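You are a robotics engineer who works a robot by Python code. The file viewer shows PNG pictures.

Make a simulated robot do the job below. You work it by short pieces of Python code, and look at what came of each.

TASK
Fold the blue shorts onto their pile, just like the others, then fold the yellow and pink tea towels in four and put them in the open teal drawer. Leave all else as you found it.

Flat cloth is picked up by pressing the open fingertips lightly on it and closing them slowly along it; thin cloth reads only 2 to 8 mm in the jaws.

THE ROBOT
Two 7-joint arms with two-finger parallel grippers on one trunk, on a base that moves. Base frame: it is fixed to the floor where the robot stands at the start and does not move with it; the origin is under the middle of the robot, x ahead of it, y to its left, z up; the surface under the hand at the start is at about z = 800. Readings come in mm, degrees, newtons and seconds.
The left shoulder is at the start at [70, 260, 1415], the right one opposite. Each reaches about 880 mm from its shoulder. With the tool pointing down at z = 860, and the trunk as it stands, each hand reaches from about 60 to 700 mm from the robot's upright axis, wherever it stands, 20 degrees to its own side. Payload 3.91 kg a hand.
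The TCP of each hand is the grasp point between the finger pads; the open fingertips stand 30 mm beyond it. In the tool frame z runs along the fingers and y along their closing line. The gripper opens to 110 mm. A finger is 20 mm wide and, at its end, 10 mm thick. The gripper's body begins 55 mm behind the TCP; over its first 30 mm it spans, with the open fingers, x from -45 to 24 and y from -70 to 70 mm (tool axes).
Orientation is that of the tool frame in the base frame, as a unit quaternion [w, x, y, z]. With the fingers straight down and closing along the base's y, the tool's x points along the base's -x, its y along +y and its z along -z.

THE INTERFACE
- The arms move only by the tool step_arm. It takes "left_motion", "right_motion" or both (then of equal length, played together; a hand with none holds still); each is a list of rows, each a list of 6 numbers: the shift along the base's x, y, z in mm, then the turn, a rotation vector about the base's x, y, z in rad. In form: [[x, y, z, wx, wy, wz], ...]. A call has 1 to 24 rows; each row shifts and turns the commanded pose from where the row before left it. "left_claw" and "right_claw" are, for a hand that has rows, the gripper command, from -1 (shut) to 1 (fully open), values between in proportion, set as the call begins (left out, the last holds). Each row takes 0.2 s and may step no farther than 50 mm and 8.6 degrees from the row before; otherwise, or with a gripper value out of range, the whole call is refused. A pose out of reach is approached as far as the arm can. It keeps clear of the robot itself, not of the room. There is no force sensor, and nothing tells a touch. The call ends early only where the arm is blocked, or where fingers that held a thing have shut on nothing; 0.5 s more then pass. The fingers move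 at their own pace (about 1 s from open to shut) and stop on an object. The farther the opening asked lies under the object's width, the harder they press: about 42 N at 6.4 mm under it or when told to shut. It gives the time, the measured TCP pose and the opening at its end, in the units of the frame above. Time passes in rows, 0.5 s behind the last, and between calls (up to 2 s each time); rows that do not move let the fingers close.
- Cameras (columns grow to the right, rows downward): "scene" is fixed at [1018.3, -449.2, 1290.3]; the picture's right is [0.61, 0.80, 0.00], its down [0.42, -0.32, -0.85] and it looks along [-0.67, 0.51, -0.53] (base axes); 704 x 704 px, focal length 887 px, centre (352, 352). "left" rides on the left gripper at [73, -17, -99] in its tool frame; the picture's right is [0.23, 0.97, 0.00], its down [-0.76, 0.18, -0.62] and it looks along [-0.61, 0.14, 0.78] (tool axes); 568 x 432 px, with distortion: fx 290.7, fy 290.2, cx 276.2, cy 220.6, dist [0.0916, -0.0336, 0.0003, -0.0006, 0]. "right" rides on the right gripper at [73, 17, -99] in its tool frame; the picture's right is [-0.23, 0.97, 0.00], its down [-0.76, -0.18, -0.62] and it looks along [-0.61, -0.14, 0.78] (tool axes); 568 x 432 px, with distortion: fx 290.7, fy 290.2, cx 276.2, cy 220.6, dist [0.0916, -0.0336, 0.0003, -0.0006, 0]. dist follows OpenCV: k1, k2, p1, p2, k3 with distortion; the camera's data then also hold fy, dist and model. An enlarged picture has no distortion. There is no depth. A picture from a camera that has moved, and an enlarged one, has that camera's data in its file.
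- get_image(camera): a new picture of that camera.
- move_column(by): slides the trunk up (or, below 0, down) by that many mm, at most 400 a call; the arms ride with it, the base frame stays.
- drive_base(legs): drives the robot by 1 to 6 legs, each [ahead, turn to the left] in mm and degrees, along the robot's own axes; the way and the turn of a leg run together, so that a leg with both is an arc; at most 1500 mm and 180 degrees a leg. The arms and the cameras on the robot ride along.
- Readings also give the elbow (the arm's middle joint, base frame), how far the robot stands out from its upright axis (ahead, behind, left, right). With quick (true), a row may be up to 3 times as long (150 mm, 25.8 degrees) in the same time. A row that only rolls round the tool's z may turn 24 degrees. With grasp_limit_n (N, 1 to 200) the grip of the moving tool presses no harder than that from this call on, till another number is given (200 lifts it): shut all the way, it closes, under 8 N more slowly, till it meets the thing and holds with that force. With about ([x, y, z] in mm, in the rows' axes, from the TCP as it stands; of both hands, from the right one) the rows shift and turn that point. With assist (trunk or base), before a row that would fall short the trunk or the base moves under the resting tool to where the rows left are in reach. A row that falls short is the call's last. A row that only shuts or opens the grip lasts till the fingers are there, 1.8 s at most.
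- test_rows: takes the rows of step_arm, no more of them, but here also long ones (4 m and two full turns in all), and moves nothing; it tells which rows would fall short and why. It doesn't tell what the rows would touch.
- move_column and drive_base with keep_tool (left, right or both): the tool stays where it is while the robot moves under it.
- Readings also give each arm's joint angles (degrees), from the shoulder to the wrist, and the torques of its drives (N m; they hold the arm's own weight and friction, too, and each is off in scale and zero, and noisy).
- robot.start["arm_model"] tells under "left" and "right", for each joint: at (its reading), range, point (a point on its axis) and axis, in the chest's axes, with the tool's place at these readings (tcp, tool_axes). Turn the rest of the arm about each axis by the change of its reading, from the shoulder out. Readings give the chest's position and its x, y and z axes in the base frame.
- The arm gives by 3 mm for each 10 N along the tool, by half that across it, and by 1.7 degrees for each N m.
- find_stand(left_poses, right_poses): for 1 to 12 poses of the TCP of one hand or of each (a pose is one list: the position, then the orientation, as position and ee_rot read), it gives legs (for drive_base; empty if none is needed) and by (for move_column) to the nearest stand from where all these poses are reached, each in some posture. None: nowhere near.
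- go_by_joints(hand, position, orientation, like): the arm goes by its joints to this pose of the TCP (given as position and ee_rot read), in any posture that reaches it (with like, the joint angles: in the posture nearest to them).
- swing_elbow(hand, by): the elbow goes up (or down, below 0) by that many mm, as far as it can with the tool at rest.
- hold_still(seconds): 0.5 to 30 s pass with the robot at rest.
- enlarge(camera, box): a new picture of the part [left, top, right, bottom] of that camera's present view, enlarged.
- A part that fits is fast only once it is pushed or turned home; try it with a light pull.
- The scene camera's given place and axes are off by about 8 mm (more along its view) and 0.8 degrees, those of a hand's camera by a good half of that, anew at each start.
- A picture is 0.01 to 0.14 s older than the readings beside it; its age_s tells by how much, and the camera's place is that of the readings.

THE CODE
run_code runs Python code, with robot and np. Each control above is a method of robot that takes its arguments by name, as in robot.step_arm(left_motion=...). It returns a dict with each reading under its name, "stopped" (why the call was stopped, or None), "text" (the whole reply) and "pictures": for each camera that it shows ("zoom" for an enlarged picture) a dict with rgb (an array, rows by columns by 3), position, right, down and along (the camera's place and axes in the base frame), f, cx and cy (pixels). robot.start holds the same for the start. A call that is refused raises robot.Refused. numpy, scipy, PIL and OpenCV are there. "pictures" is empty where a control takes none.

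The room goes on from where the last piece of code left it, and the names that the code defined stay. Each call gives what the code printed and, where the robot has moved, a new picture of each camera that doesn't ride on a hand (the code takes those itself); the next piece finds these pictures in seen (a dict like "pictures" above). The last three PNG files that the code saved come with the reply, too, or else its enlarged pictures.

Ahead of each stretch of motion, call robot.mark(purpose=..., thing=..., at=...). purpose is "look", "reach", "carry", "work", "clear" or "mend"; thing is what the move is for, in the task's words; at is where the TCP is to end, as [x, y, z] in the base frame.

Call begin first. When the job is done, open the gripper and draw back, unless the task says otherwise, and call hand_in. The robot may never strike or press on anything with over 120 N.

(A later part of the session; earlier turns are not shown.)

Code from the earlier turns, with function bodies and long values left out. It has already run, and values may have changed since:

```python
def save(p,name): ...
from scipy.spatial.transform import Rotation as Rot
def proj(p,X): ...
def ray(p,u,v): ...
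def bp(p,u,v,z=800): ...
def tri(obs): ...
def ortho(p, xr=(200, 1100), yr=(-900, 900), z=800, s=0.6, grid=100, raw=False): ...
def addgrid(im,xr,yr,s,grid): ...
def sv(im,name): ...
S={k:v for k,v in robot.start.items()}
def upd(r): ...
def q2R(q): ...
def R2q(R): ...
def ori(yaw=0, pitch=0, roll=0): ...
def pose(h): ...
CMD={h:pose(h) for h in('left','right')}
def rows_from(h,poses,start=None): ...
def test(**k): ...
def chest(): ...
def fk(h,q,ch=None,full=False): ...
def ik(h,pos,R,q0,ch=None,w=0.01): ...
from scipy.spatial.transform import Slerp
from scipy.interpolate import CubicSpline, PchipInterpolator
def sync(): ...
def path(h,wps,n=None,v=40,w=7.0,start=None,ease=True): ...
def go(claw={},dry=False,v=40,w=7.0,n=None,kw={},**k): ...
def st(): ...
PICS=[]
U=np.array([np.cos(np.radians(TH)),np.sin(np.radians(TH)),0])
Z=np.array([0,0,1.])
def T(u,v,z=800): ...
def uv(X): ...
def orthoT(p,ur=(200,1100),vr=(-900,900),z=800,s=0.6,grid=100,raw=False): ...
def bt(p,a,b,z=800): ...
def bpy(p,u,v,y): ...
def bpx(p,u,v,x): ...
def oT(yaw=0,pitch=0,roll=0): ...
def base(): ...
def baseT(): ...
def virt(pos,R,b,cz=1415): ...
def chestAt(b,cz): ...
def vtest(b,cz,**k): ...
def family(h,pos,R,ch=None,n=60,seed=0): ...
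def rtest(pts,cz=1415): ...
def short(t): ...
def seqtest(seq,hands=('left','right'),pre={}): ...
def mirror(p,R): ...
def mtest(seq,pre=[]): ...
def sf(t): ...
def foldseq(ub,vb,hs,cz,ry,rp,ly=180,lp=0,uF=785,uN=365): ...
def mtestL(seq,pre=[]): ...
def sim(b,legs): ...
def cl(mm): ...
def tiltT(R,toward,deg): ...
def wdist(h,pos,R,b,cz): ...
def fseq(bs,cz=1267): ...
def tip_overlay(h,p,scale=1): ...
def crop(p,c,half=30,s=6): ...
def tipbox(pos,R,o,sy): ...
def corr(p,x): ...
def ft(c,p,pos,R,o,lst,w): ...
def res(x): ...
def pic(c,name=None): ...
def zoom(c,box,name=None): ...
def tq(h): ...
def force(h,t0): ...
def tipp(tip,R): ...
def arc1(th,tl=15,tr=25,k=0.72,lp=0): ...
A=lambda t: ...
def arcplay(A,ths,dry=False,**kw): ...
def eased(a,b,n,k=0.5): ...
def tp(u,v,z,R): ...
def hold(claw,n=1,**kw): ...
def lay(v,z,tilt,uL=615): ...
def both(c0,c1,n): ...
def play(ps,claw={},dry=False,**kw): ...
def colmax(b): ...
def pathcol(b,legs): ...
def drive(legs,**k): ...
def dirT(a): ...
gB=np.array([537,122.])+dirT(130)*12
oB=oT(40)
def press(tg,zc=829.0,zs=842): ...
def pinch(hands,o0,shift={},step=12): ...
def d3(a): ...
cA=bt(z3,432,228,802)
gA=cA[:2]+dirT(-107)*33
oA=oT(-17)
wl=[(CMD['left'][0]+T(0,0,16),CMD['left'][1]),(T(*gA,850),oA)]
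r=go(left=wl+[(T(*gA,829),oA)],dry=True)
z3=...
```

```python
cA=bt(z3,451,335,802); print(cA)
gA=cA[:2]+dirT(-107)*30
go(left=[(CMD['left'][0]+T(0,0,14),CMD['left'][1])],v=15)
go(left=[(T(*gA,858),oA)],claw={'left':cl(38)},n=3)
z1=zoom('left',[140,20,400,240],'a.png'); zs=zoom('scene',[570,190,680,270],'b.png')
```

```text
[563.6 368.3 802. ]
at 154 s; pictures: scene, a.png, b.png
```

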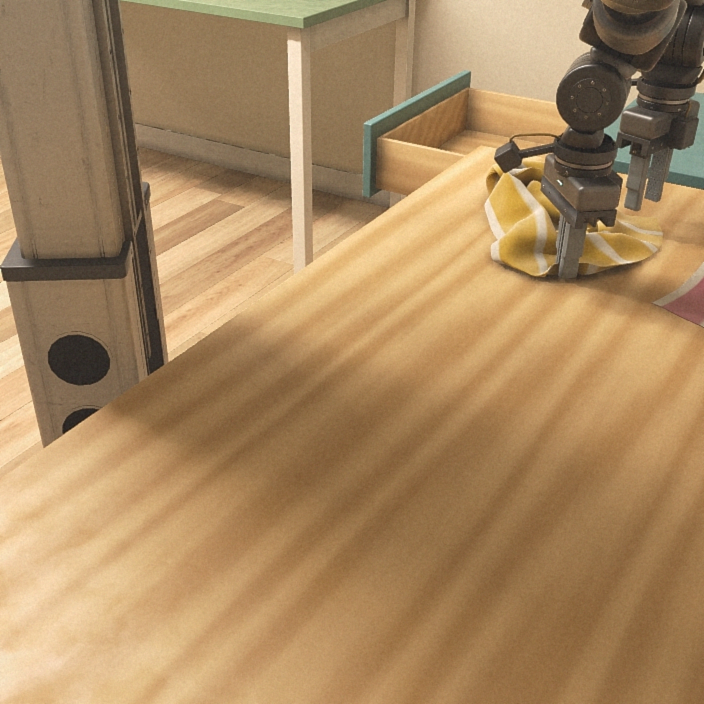

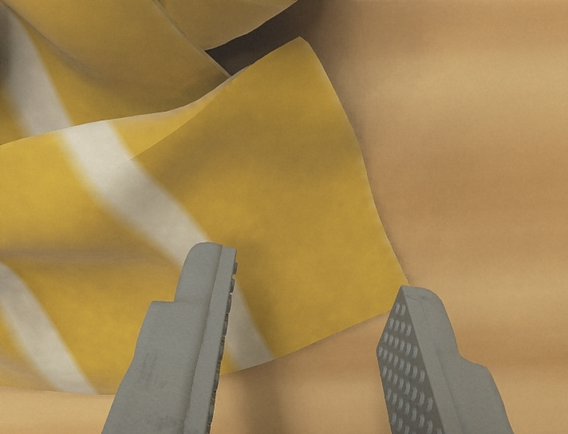

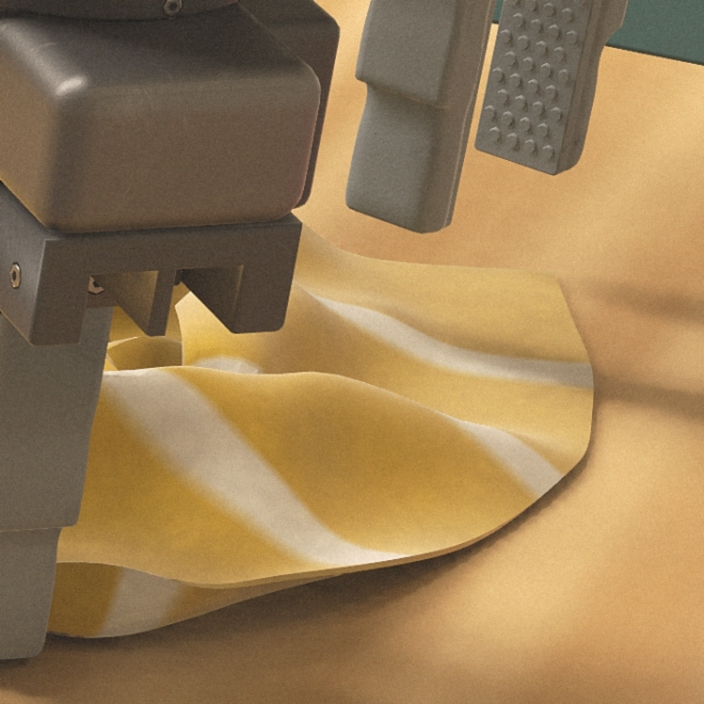

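```python
cA=bt(pic('left'),*proj(PICS[-1],bp(zs,556,277,802)),802); print(cA)
gA=cA[:2]+dirT(-109)*35; oA=tiltT(oT(-19),-109,3)
press({'left':(gA,oA)},zc=830,zs=840)
z1=zoom('left',[180,60,400,240])
p0=CMD['left']
play({'left':[(p0[0]+d3(-109)*5,p0[1])]},{'left':cl(28)})
play({'left':[(p0[0]+d3(-109)*9,p0[1])]},{'left':cl(19)})
print(np.round(uv(pose('left')[0]-CMD['left'][0]),1))
z3=zoom('left',[180,60,400,240])
sv(np.hstack([z1['rgb'],z3['rgb']]),'a.png')
```

```text
[573.4 363.6 802. ]
left err [0.  0.3 2.9] F [-1.8  0.1  5.7]
[0.5 1.9 2.3]
at 157 s; pictures: scene, a.png
```

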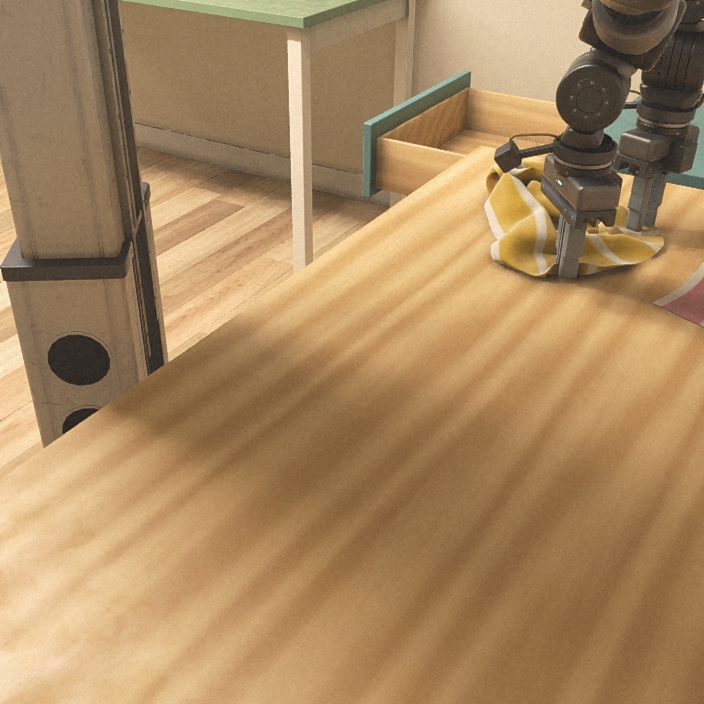

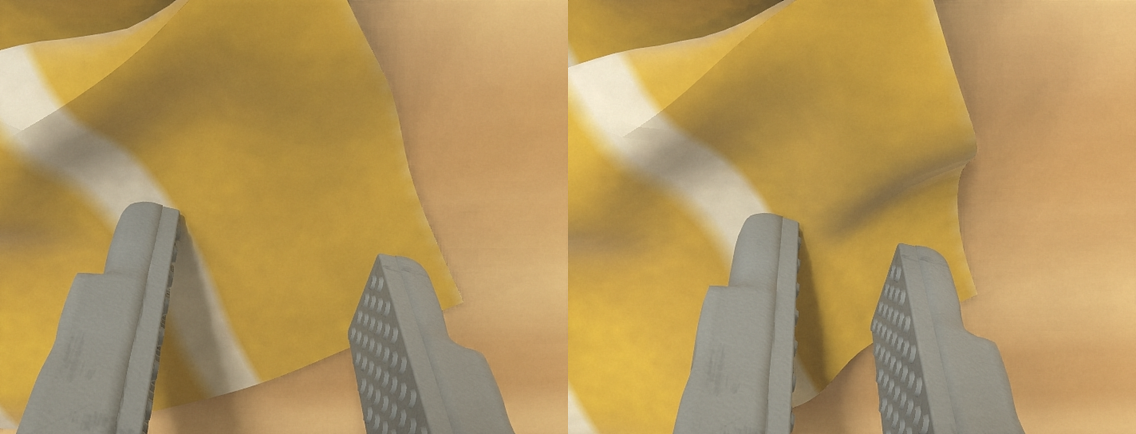

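```python
play({'left':[(p0[0]+d3(-109)*12,p0[1])]},{'left':cl(12)})
z1=zoom('left',[180,60,400,240])
play({'left':[(p0[0]+d3(-109)*15,p0[1])]*2},{'left':-1}); print(S['left_opening'])
z3=zoom('left',[180,60,400,240])
sv(np.hstack([z1['rgb'],z3['rgb']]),'a.png'); zs=zoom('scene',[590,190,680,270],'b.png')
```

```text
1.5
at 159 s; pictures: scene, a.png, b.png
```

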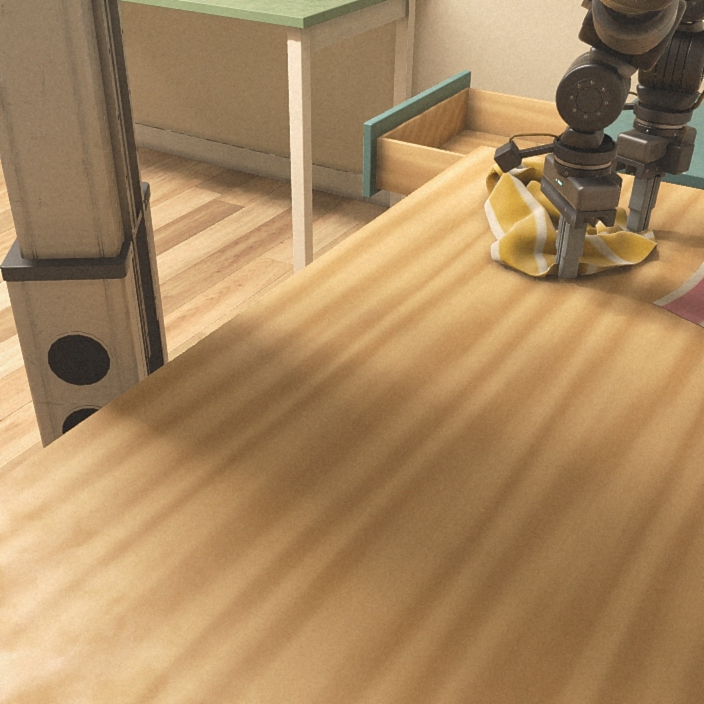

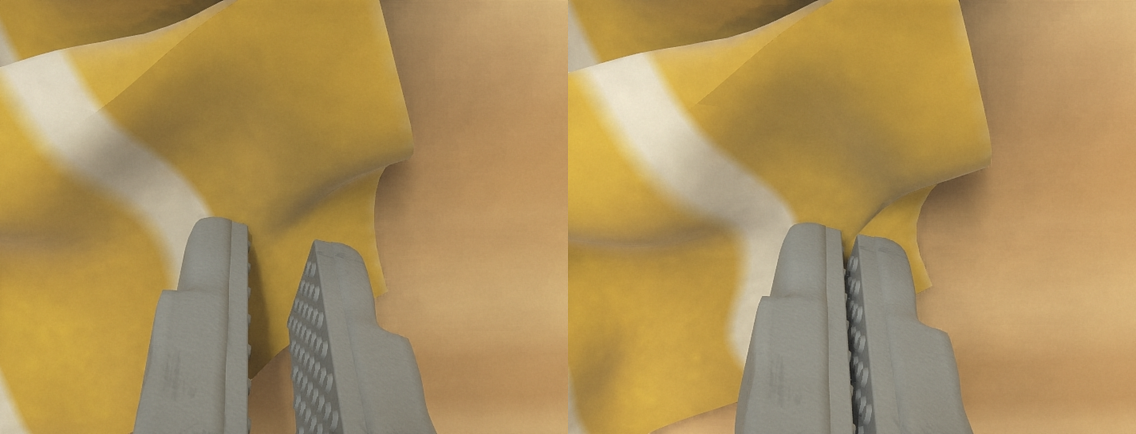

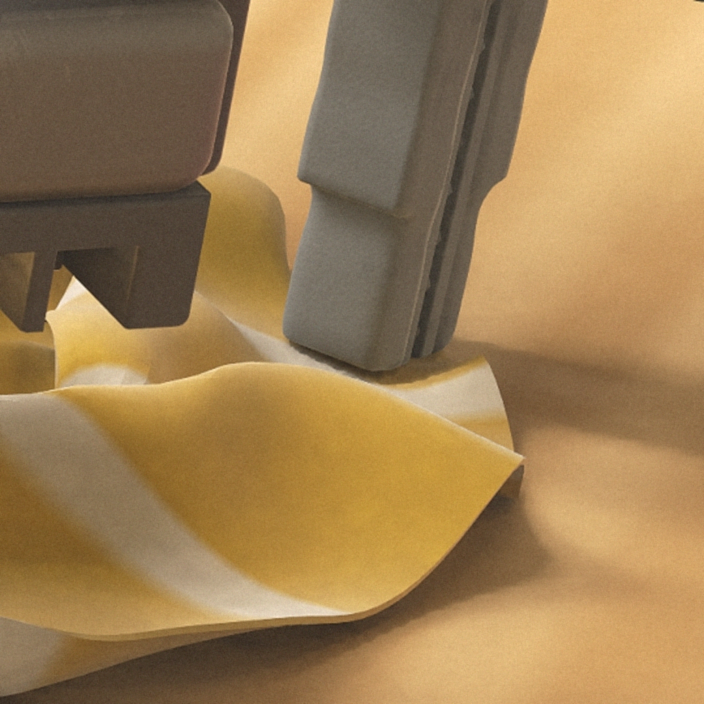

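```python
r=go(left=[(CMD['left'][0]+T(0,0,30),CMD['left'][1])],v=10); print(S['left_opening'])
z3=zoom('left',[140,20,400,240],'a.png'); zs=zoom('scene',[580,180,690,270],'b.png')
```

```text
0.0
at 160 s; pictures: scene, a.png, b.png
```

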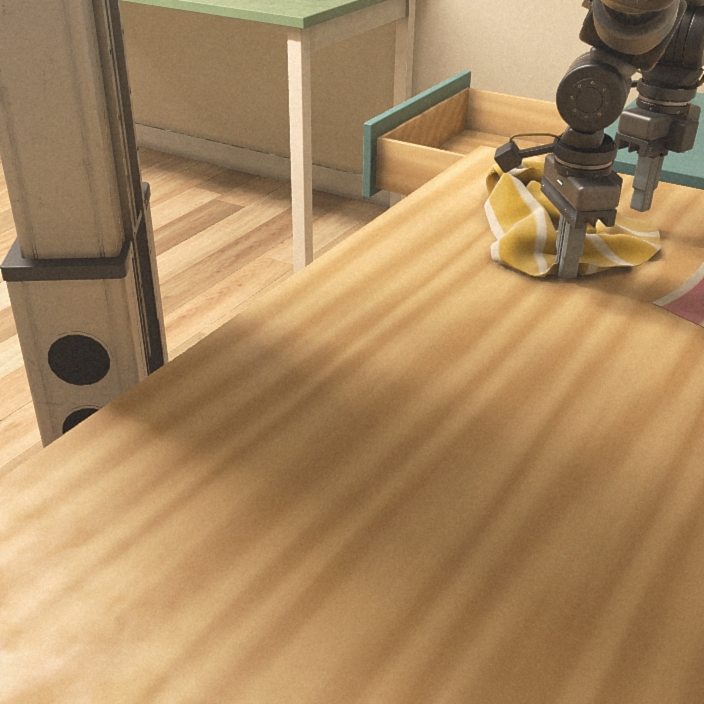

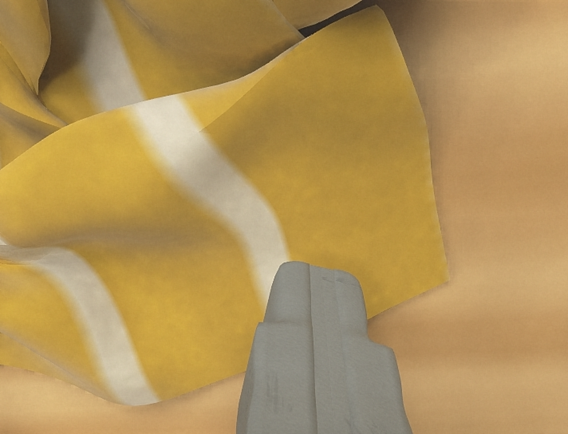

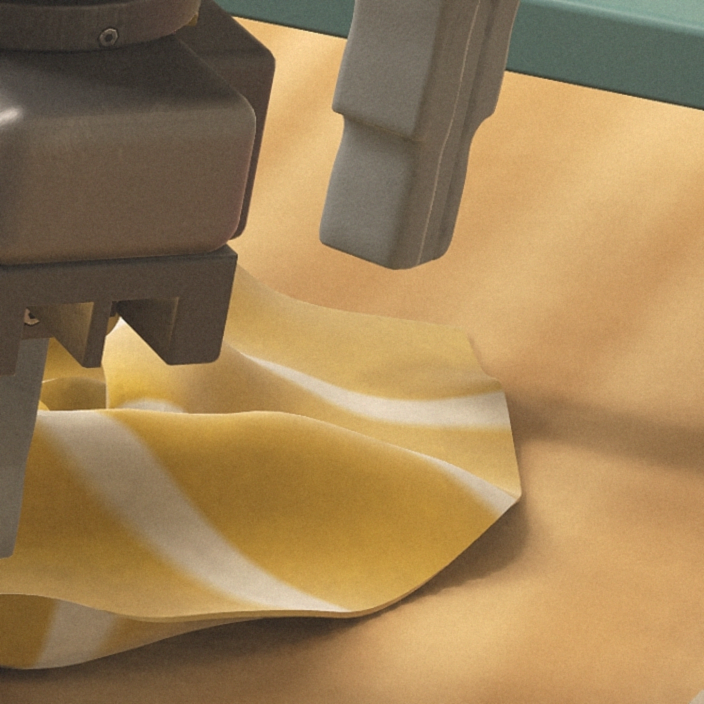

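```python
cA=bt(z3,448,280,802); print(cA,bt(zs,468,330,802))
def rollerr(h):
    R=pose(h)[1]; return round(float(np.degrees(np.arcsin(R.apply([0,1,0])[2]))),2)
def tipz(h): p,R=pose(h); return round(float((p+R.apply([0,0,30]))[2]),1)
gA=cA[:2]+dirT(-107)*38; oA0=oT(-17); oA=tiltT(oA0,-107,4)
gA2=gA+dirT(45)*50
r=go(left=[tp(*gA,812,oA),tp(*gA,800,oA),tp(*gA2,800,oA),tp(*gA2,799,oA0)],dry=True)
if 'short' not in r['text']:
    robot.mark(purpose='mend',thing='yellow tea towel',at=list(T(*gA2,829)))
    go(left=[tp(*gA,822,oA)],claw={'left':cl(44)},n=3)
    press({'left':(gA,oA)},zc=831.3,zs=840); print(tipz('left'),rollerr('left'))
    z1=zoom('left',[140,20,400,240])
    go(left=[tp(*gA2,801.3,oA)],v=10)
    go(left=[tp(*gA2,798.5,oA0)],n=3); print(tipz('left'),rollerr('left'))
    z3=zoom('left',[140,20,400,240]); sv(np.hstack([z1['rgb'],z3['rgb']]),'a.png')
```

```text
[567.9 353.4 802. ] [571.9 349.9 802. ]
TEST 3 every row is in reach
left err [-0.4  0.1  2.3] F [0.9 0.7 4.5]
803.6 -3.55
801.8 0.11
at 167 s; pictures: scene, a.png
```

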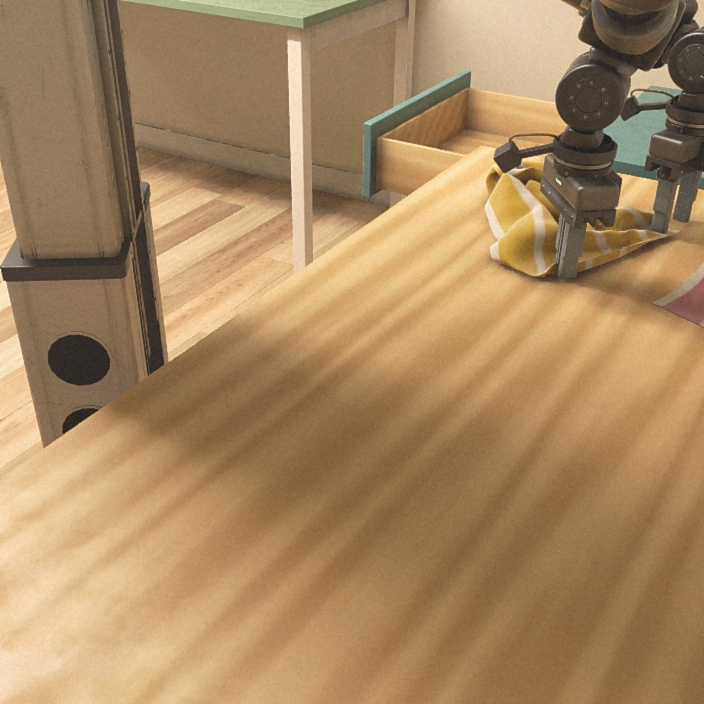

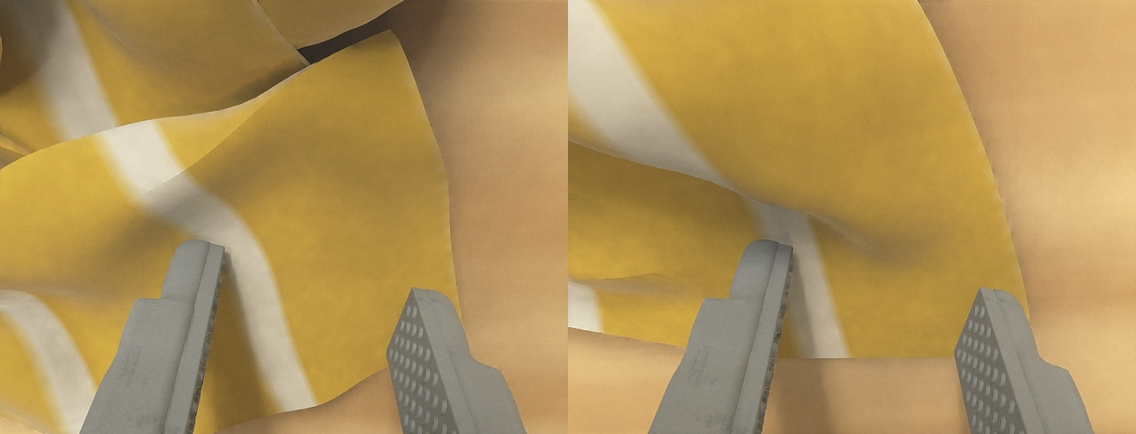

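```python
p0=CMD['left']; Z4=[]
for o in (34,24,14):
    play({'left':[(p0[0]+d3(-107)*(44-o)/4,p0[1])]},{'left':cl(o)}); print(tipz('left'),rollerr('left')); Z4.append(zoom('left',[180,60,400,240])['rgb'])
play({'left':[(p0[0]+d3(-107)*10,p0[1])]*2},{'left':-1}); print(S['left_opening']); Z4.append(zoom('left',[180,60,400,240])['rgb'])
sv(np.vstack([np.hstack(Z4[:2]),np.hstack(Z4[2:])]),'a.png')
```

```text
801.7 0.22
801.7 0.21
801.7 -0.01
2.2
at 170 s; pictures: scene, a.png
```

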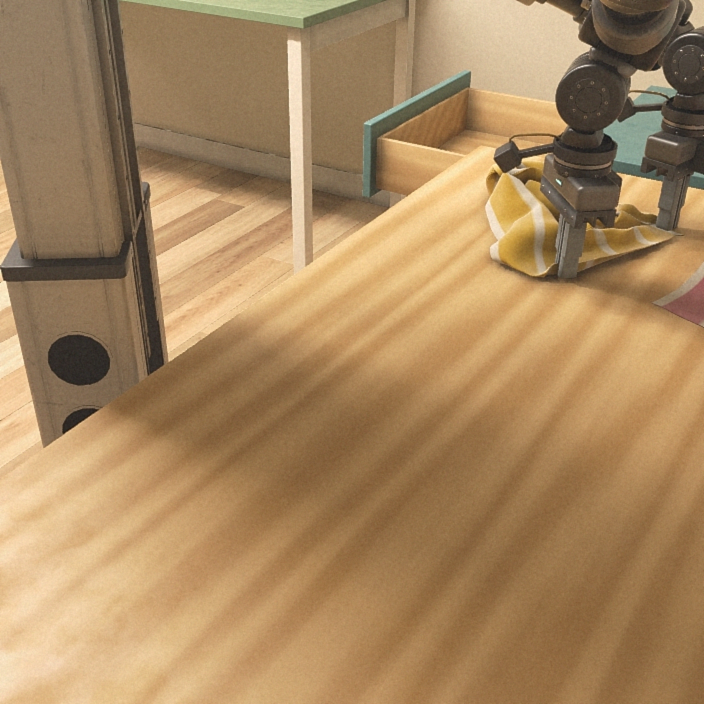

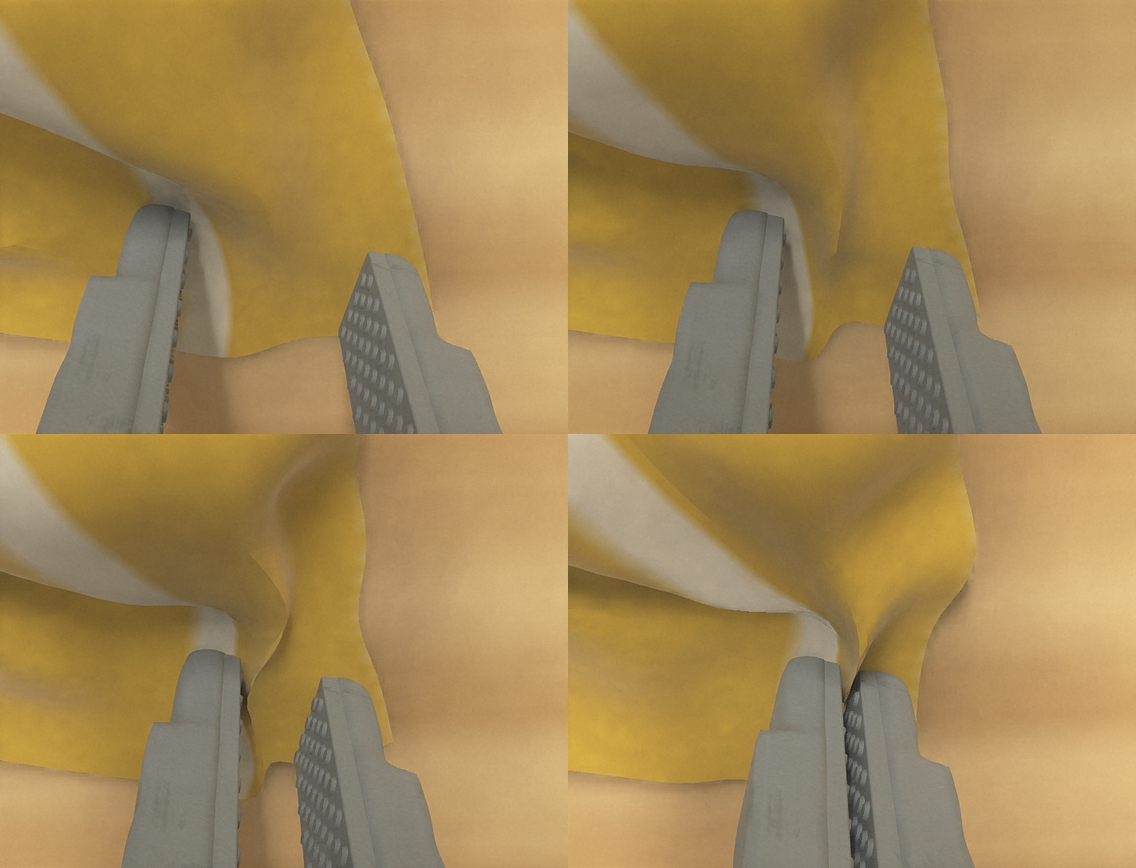

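```python
def rb(x,y,z,yaw=0,tilt=0,b=None):
    """fingertip pose given in the robot's own axes; tilt leans the fingers ahead"""
    b=baseT() if b is None else b; c=b[:2]+x*dirT(b[2])+y*dirT(b[2]+90)
    return tp(c[0],c[1],z,tiltT(oT(b[2]+yaw),b[2],tilt))
for h in CMD: print(uv(CMD[h][0]))
SEP=204
c0=(CMD['left'],CMD['right']); c1=tuple((p+Z*90+T(-15,0,0),R) for p,R in c0)
c2=(rb(470,SEP/2+40,1040,-35,10),rb(470,-SEP/2+40,1040,75,10))
p1=both(c0,c1,5); p2=both(c1,c2,10); ps_={h:p1[h]+p2[h] for h in p1}
r=play(ps_,dry=True)
if 'short' not in r['text']:
    robot.mark(purpose='work',thing='yellow tea towel',at=list(c2[0][0]))
    play(ps_); st()
    pl=pic('left'); pr_=pic('right'); sv(np.hstack([pl['rgb'],pr_['rgb']]),'a.png'); zs=zoom('scene',[400,0,704,320],'b.png')
```

```text
[589.22149723 342.85271077 828.5       ]
[519.74115268 142.5682933  829.        ]
TEST 15 every row is in reach
Traceback (most recent call last):
  File "code82", line 14, in <module>
    play(ps_); st()
    ~~~~^^^^^
  File "code63", line 16, in play
    r=upd(robot.step_arm(**a,**kw))
          ~~~~~~~~~~~~~~^^^^^^^^^^
Refused: row 10 steps farther than a row can; nothing moved
at 170 s; pictures: scene
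```

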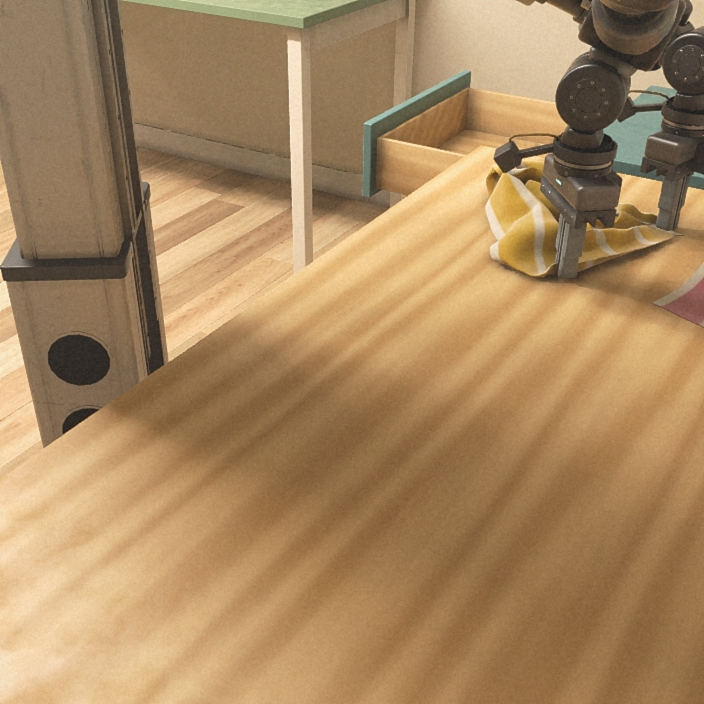

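```python
def pair(cs,v=35,w=7.0,start=None):
    """smooth path of the two hands through pose pairs, keeping their span"""
    cs=[start or (CMD['left'],CMD['right'])]+list(cs)
    tips=[[p+R.apply([0,0,30]) for p,R in c] for c in cs]
    M=np.array([(a+b)/2 for a,b in tips]); D=np.array([a-b for a,b in tips])
    ang=np.unwrap(np.arctan2(D[:,1],D[:,0])); Q=np.c_[M,np.linalg.norm(D[:,:2],axis=1),ang,D[:,2]]
    seg=[max(max(np.linalg.norm(cs[i+1][k][0]-cs[i][k][0])/v,np.degrees((cs[i+1][k][1]*cs[i][k][1].inv()).magnitude())/w) for k in(0,1)) for i in range(len(cs)-1)]
    t=np.r_[0,np.cumsum(np.maximum(seg,1e-3))]; f=PchipInterpolator(t,Q); sl=[Slerp(t,Rot.concatenate([c[k][1] for c in cs])) for k in(0,1)]
    n=max(2,int(np.ceil(t[-1])))
    while True:
        out={'left':[],'right':[]}
        for s in np.clip(eased(0,t[-1],n,0.35),0,t[-1]):
            q=f(s); d=np.array([q[3]*np.cos(q[4]),q[3]*np.sin(q[4]),q[5]])
            out['left'].append(tipp(q[:3]+d/2,sl[0](s))); out['right'].append(tipp(q[:3]-d/2,sl[1](s)))
        rw=np.vstack([rows_from(h,out[h],cs[0][k]) for k,h in enumerate(out)])
        if np.linalg.norm(rw[:,:3],axis=1).max()<=min(49,v*1.25) and np.degrees(np.linalg.norm(rw[:,3:],axis=1).max())<=8.5: return out
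        n+=1
def tryplay(ps_,**k):
    r=play(ps_,dry=True)
    if 'short' in r['text']: return False
    return not play(ps_,**k).get('halt')
robot.mark(purpose='work',thing='yellow tea towel',at=list(c2[0][0]))
if tryplay(pair([c1,c2],v=28)):
    st(); pl=pic('left'); pr_=pic('right'); sv(np.hstack([pl['rgb'],pr_['rgb']]),'a.png'); zs=zoom('scene',[400,0,704,320],'b.png')
```

```text
TEST 14 every row is in reach
left [ 366.4  412.5 1069.9] open 2.2 q [  87.   21. -103.  115.  -79.  -18.  148.] elbow [159.0, 508.0, 1386.0] err [-0.3 -0.4  0.4]
right [ 538.1  300.3 1069.2] open 2.2 q [  97.    5. -117.  109.  -65.  -12.  117.] elbow [701.0, 174.0, 1440.0] err [ 0.4 -1.3 -0.3]
t 174.2 base [232.2, -54.2, 57.0] chest [233.3, -56.4, 1410.3]
at 175 s; pictures: scene, a.png, b.png
```

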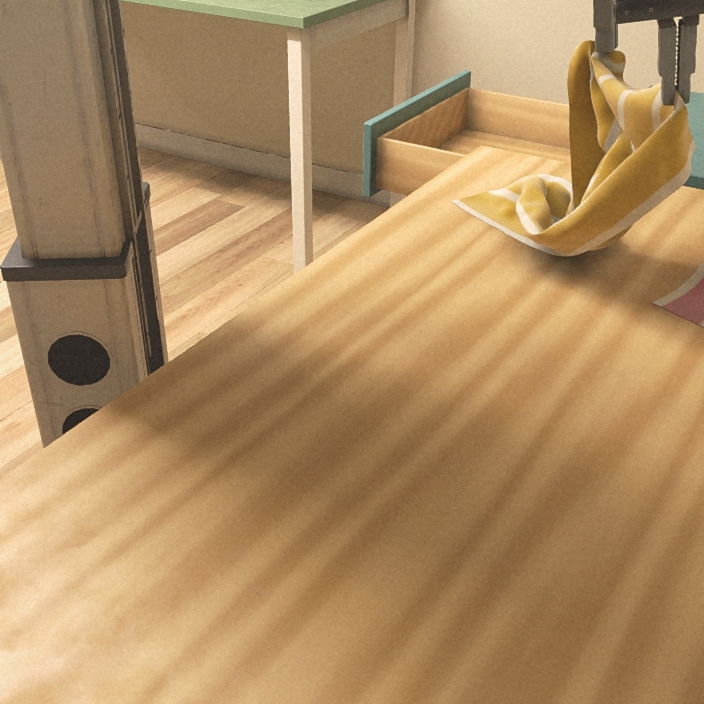

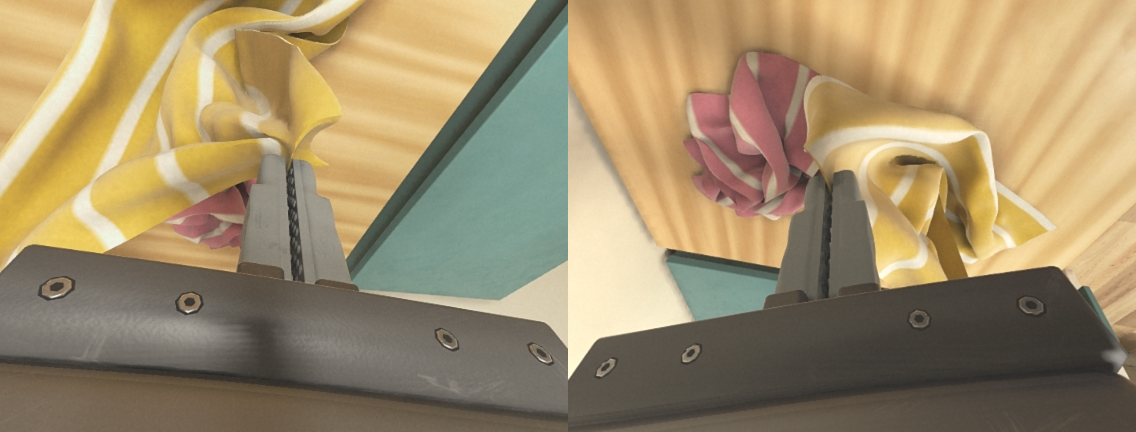

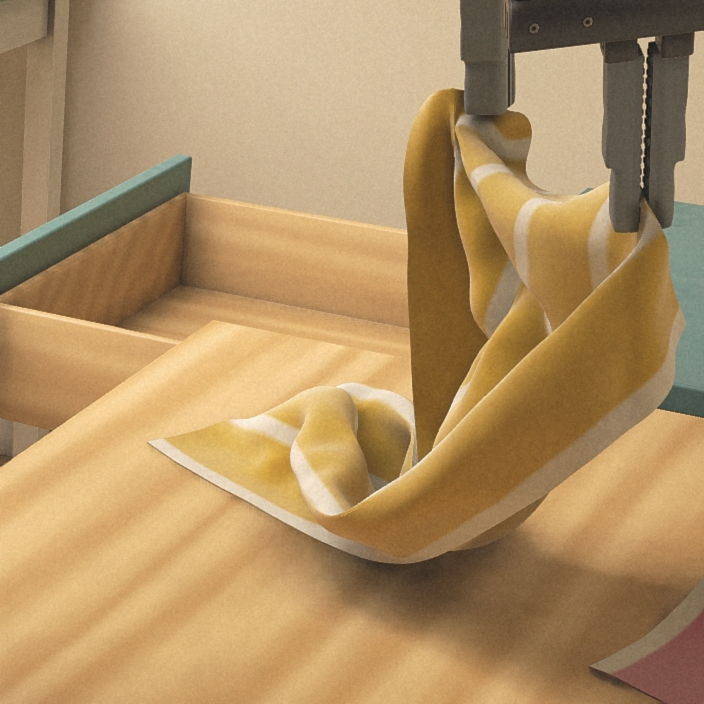

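```python
robot.mark(purpose='work',thing='yellow tea towel',at=list(T(570,-30,1070)))
drive([[-90,-baseT()[2]]]); st()
for x,z,tl,yl,yr in [(620,1330,55,-35,75),(620,1330,55,-90,90),(560,1330,40,-60,90),(650,1350,65,-35,75)]:
    c3=(rb(x,215/2+30,z,yl,tl),rb(x,-215/2+30,z,yr,tl)); play(pair([c3]),dry=True)
s1=pic('scene')
```

```text
base [ 111.5 -166.    -0.2]
left [ 543.6  194.4 1068.8] open 2.2 q [  87.   21. -103.  115.  -79.  -18.  148.] elbow [428.0, 391.0, 1385.0] err [0. 0. 0.]
right [ 619.2    4.  1069.4] open 2.2 q [  96.    5. -117.  109.  -65.  -12.  117.] elbow [680.0, -193.0, 1440.0] err [0. 0. 0.]
t 178.5 base [165.7, -112.0, 21.9] chest [164.5, -113.0, 1410.5]
TEST 9 every row is in reach
TEST 10 every row is in reach
TEST 9 every row is in reach
TEST 10 every row is in reach
at 179 s; pictures: scene
```

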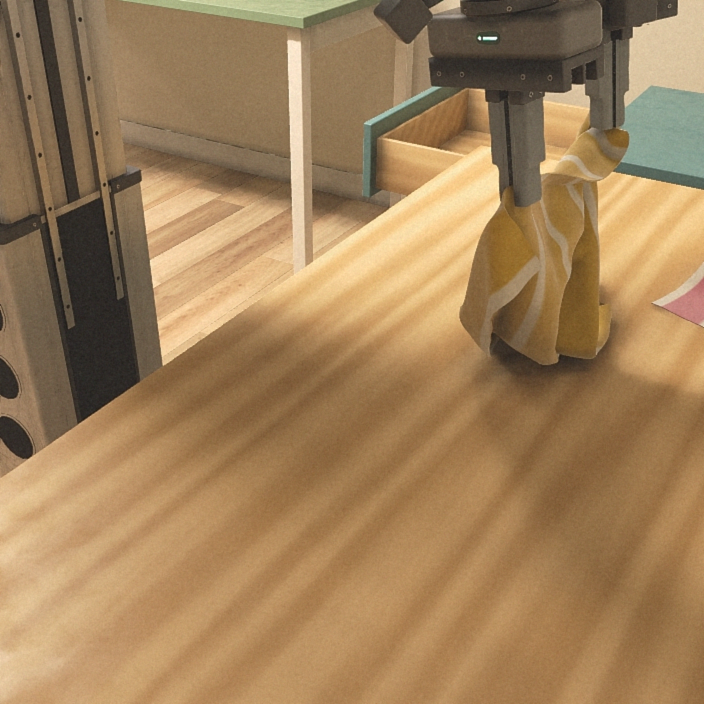

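```python
SEP=218
c3=(rb(610,SEP/2,1335,-50,50),rb(610,-SEP/2,1335,90,50))
robot.mark(purpose='work',thing='yellow tea towel',at=list(c3[0][0]))
if tryplay(pair([c3],v=30)):
    upd(robot.hold_still(seconds=1)); st(); pl=pic('left'); pr_=pic('right'); sv(np.hstack([pl['rgb'],pr_['rgb']]),'a.png')
```

```text
TEST 11 every row is in reach
left [ 669.8  207.2 1354.4] open 2.2 q [ 128.   13. -113.  116.  -72.  -22.  142.] elbow [393.0, 322.0, 1629.0] err [-0.1 -0.5  0.1]
right [ 750.9    5.5 1354.2] open 2.2 q [ 128.   13. -114.  116.  -70.  -22.  102.] elbow [627.0, -267.0, 1635.0] err [-0.2  0.1 -0.1]
t 182.6 base [165.7, -112.0, 21.9] chest [164.4, -113.4, 1410.9]
at 184 s; pictures: scene, a.png
```

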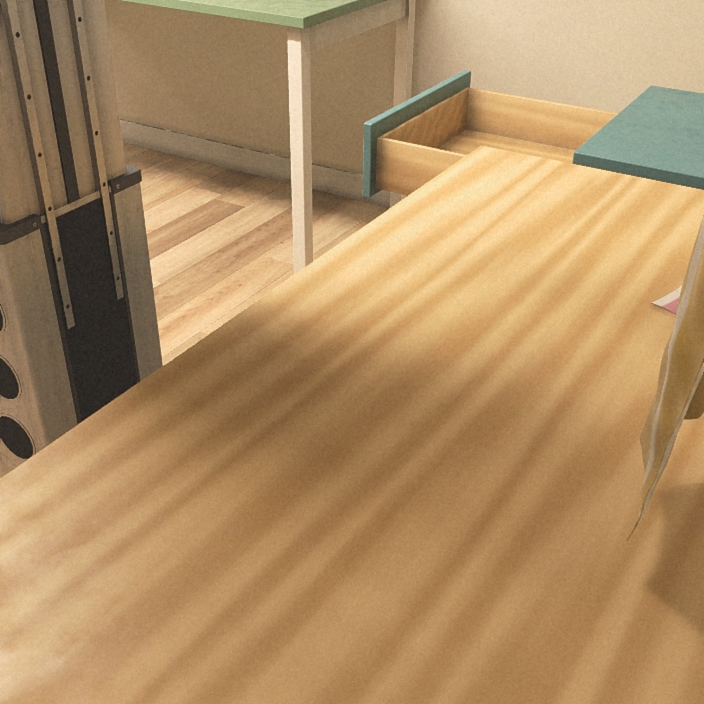

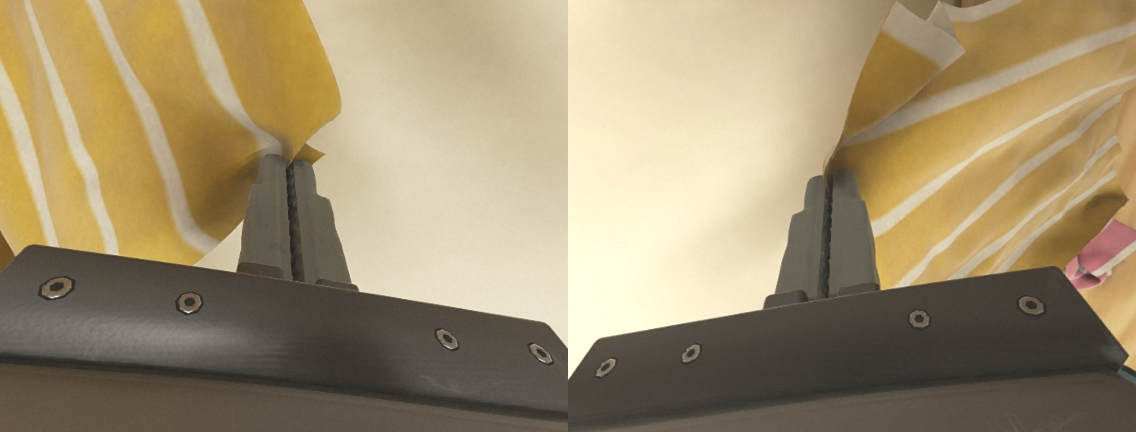

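```python
s1=pic('scene')
def bpu(p,a,b,u0):
    d=ray(p,a,b); return uv(p['position']+(u0-p['position']@U)/(d@U)*d)
zs=zoom('scene',[590,380,704,560],'b.png')
print([np.round(bpu(s1,627,541,u0)) for u0 in(690,705,720)])
SEP=226
def dr(x,z,tl,yl=-50): return (rb(x,SEP/2,z,yl,tl),rb(x,-SEP/2,z,90,tl))
cs=[dr(790,1345,62),dr(790,1300,62),dr(700,1230,55),dr(500,1020,42),dr(340,860,28),dr(290,815,22)]
play(pair(cs),dry=True)
```

```text
[array([690., -94., 647.]), array([ 705., -220.,  760.]), array([ 720., -345.,  873.])]
TEST 28 left X: row 17, 18, 19, 20, 21 (row 17: joint 5, 7 at its end; short by 13.0 mm and 0.0 degrees; another posture of the arm reaches the last pose
at 186 s; pictures: scene, b.png
```

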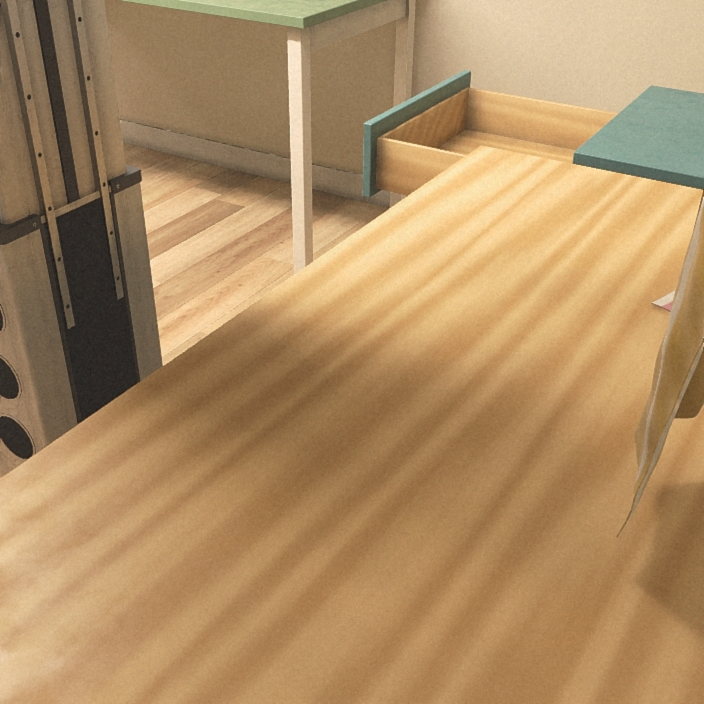

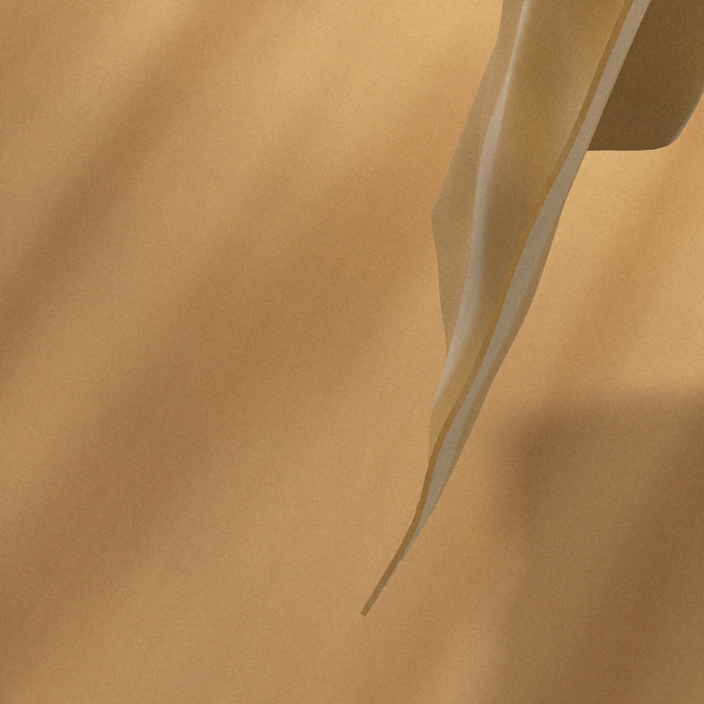

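```python
cs=[dr(800,1315,62,-55),dr(795,1272,62,-55),dr(700,1190,55,-60),dr(500,1000,42,-75),dr(400,905,34,-80)]
cs2=[dr(330,845,28,-80),dr(300,815,24,-80)]
r=play(pair(cs+cs2),dry=True)
if 'short' not in r['text']:
    robot.mark(purpose='work',thing='yellow tea towel',at=list(cs2[-1][0][0]))
    play(pair(cs[:1],v=28)); upd(robot.hold_still(seconds=0.6))
    play(pair(cs[1:],v=28)); st()
    pl=pic('left'); pr_=pic('right'); sv(np.hstack([pl['rgb'],pr_['rgb']]),'a.png')
```

```text
TEST 26 every row is in reach
left [478.8 134.6 930.1] open 2.2 q [  75.   -8. -141.  115.  -80.  -61.  150.] elbow [485.0, 221.0, 1289.0] err [-0.5 -0.9  0.2]
right [562.6 -73.9 930.3] open 2.2 q [  75.   -8. -142.  115.  -78.  -60.  141.] elbow [626.0, -128.0, 1292.0] err [-0.8  0.3  0.4]
t 193.6 base [165.7, -112.0, 21.9] chest [164.2, -113.4, 1410.7]
at 194 s; pictures: scene, a.png
```

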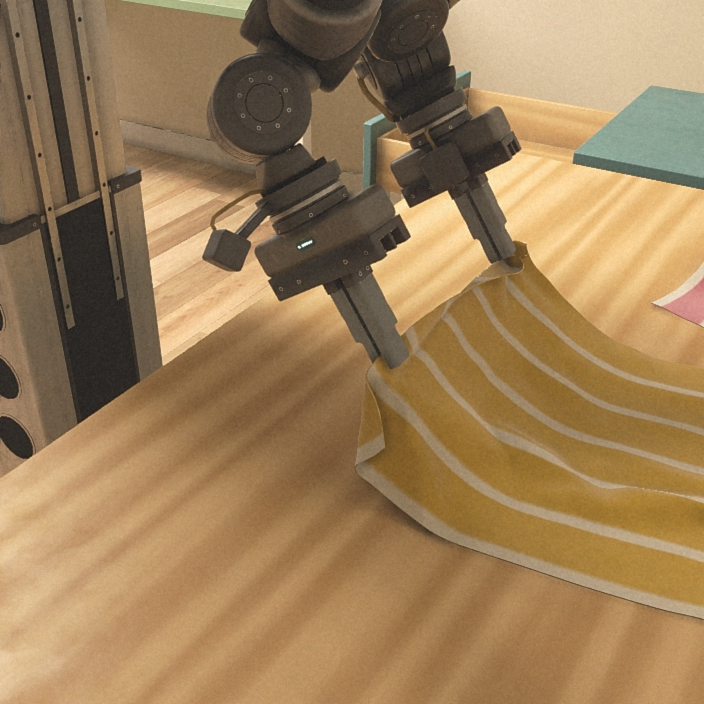

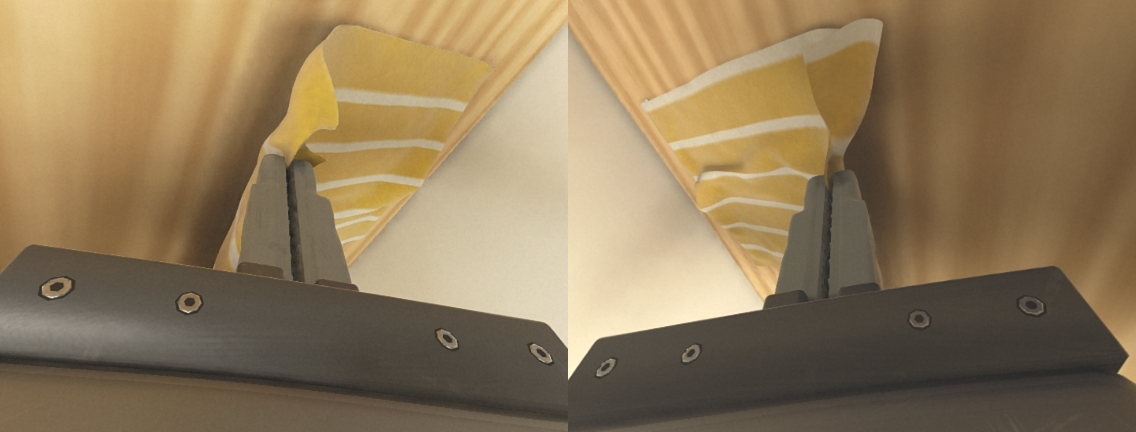

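```python
cs2=[dr(325,850,28,-80),dr(285,812,24,-80)]
if tryplay(pair(cs2,v=20)):
    robot.mark(purpose='clear',thing='yellow tea towel',at=list(T(560,10,1000)))
    go(left=[(CMD['left'][0]+T(-6,0,8),CMD['left'][1])],right=[(CMD['right'][0]+T(-6,0,8),CMD['right'][1])],n=3,claw={'left':cl(50),'right':cl(50)})
    wl=[(CMD['left'][0]+T(-10,0,50),CMD['left'][1]),(T(600,20,1040),oT(-90))]; wr=[(CMD['right'][0]+T(-10,0,50),CMD['right'][1]),(T(600,-380,1040),oT(90))]
    r=go(left=wl,right=wr,dry=True)
    if 'short' not in r['text']: go(left=wl,right=wr,claw={'left':cl(70),'right':cl(70)})
    st(); pl=pic('left'); pr_=pic('right'); sv(np.hstack([pl['rgb'],pr_['rgb']]),'a.png'); s1=pic('scene')
    sv(np.hstack([orthoT(p,(300,960),(-430,80),z=802,s=0.9,grid=50) for p in(pl,pr_,s1)]),'o1.png')
```

```text
TEST 8 every row is in reach
TEST 10 left X: row 1, 2 (row 1: joint 3, 5 at its end; short by 5.0 mm and 0.0 degrees; another posture of the arm reaches the last pose | right X: row 1, 2 (row 1: joint 3, 5 at its end; short by 5.0 mm and 0.0 degrees; another posture of the arm reaches the last pose
left [370.9  91.8 847.4] open 49.6 q [  55.   -4. -137.  109.  -83.  -67.  144.] elbow [422.0, 224.0, 1176.0] err [-0.3 -0.4 -0. ]
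right [ 455.1 -117.7  847.7] open 50.3 q [  57.   -6. -140.  109.  -80.  -66.  136.] elbow [583.0, -164.0, 1185.0] err [-0.3 -0.1  0.3]
t 197.4 base [165.7, -112.0, 21.9] chest [164.3, -113.3, 1410.8]
at 198 s; pictures: scene, a.png, o1.png
```

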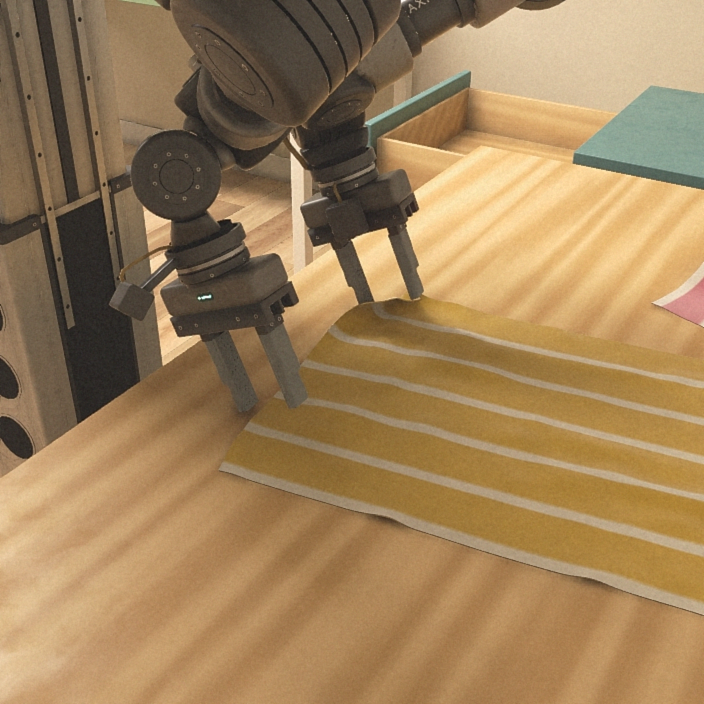

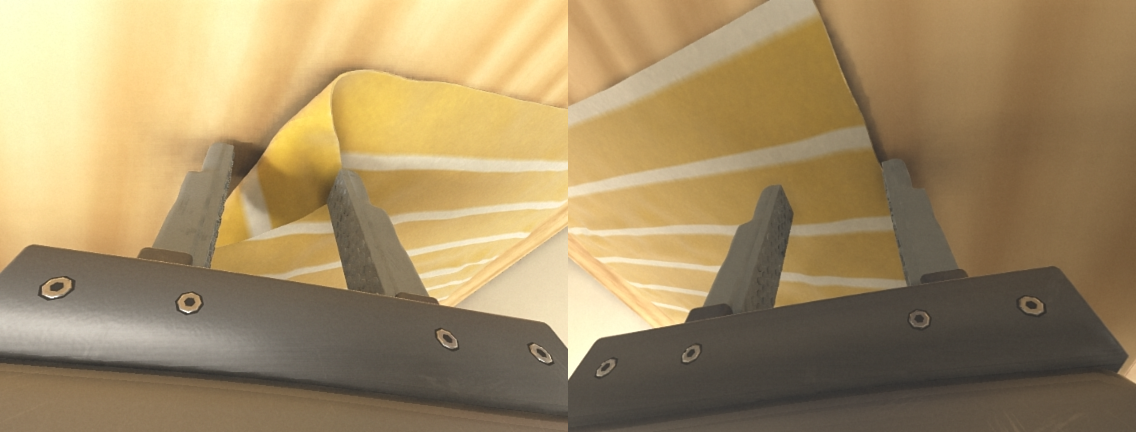

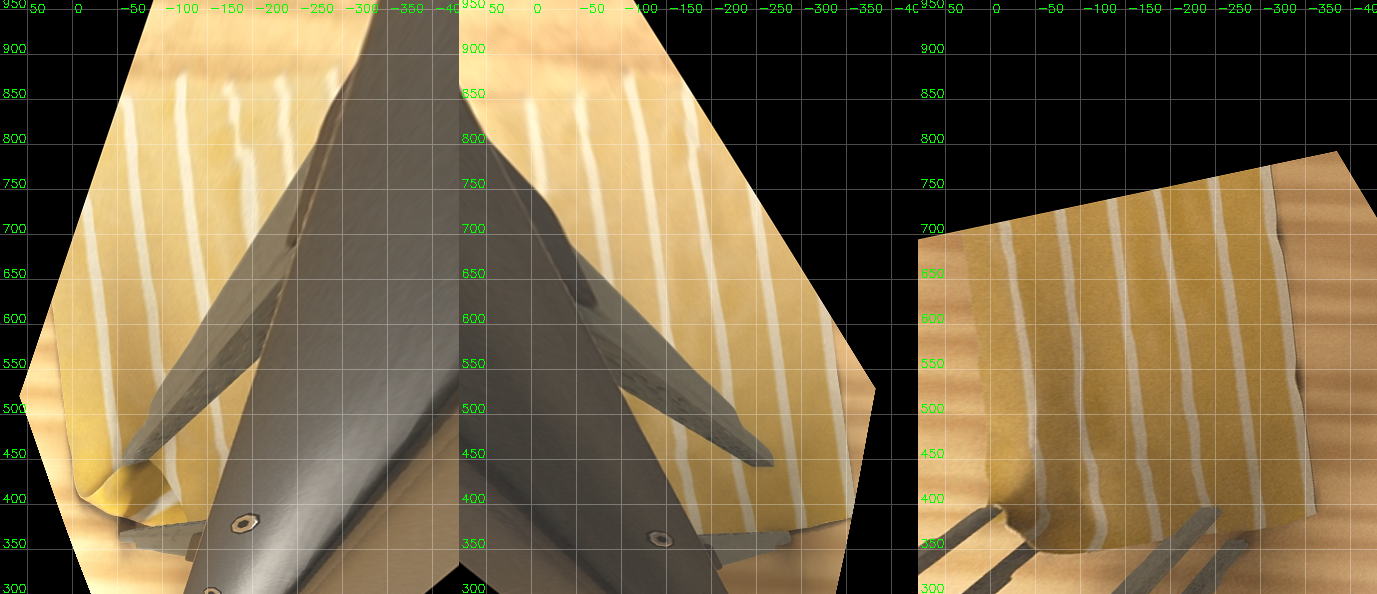

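```python
wl=[(CMD['left'][0]+T(5,0,45),tiltT(oT(-80),0,12)),(T(440,-40,930),oT(-80))]; wr=[(CMD['right'][0]+T(5,0,45),tiltT(oT(90),0,12)),(T(620,-370,1040),oT(97))]
r=go(left=wl,right=wr,dry=True)
if 'short' not in r['text']: go(left=wl,right=wr,claw={'right':cl(70)})
st(); pl=pic('left'); pr_=pic('right'); sv(np.hstack([pl['rgb'],pr_['rgb']]),'a.png'); s1=pic('scene')
sv(np.hstack([orthoT(p,(300,960),(-430,80),z=802,s=0.9,grid=50) for p in(pl,pr_,s1)]),'o1.png')
```

```text
TEST 10 every row is in reach
left [422.6 127.7 930.5] open 49.6 q [  73.   14. -120.  116.  -65.  -30.  110.] elbow [434.0, 348.0, 1287.0] err [-0.2 -0.4  0.5]
right [ 713.5 -110.9 1040.7] open 70.3 q [  93.   25. -118.   99.  -63.   -1.   66.] elbow [706.0, -319.0, 1415.0] err [-0.1 -0.8  0.7]
t 200.6 base [165.7, -112.0, 21.9] chest [163.9, -113.7, 1410.9]
at 201 s; pictures: scene, a.png, o1.png
```

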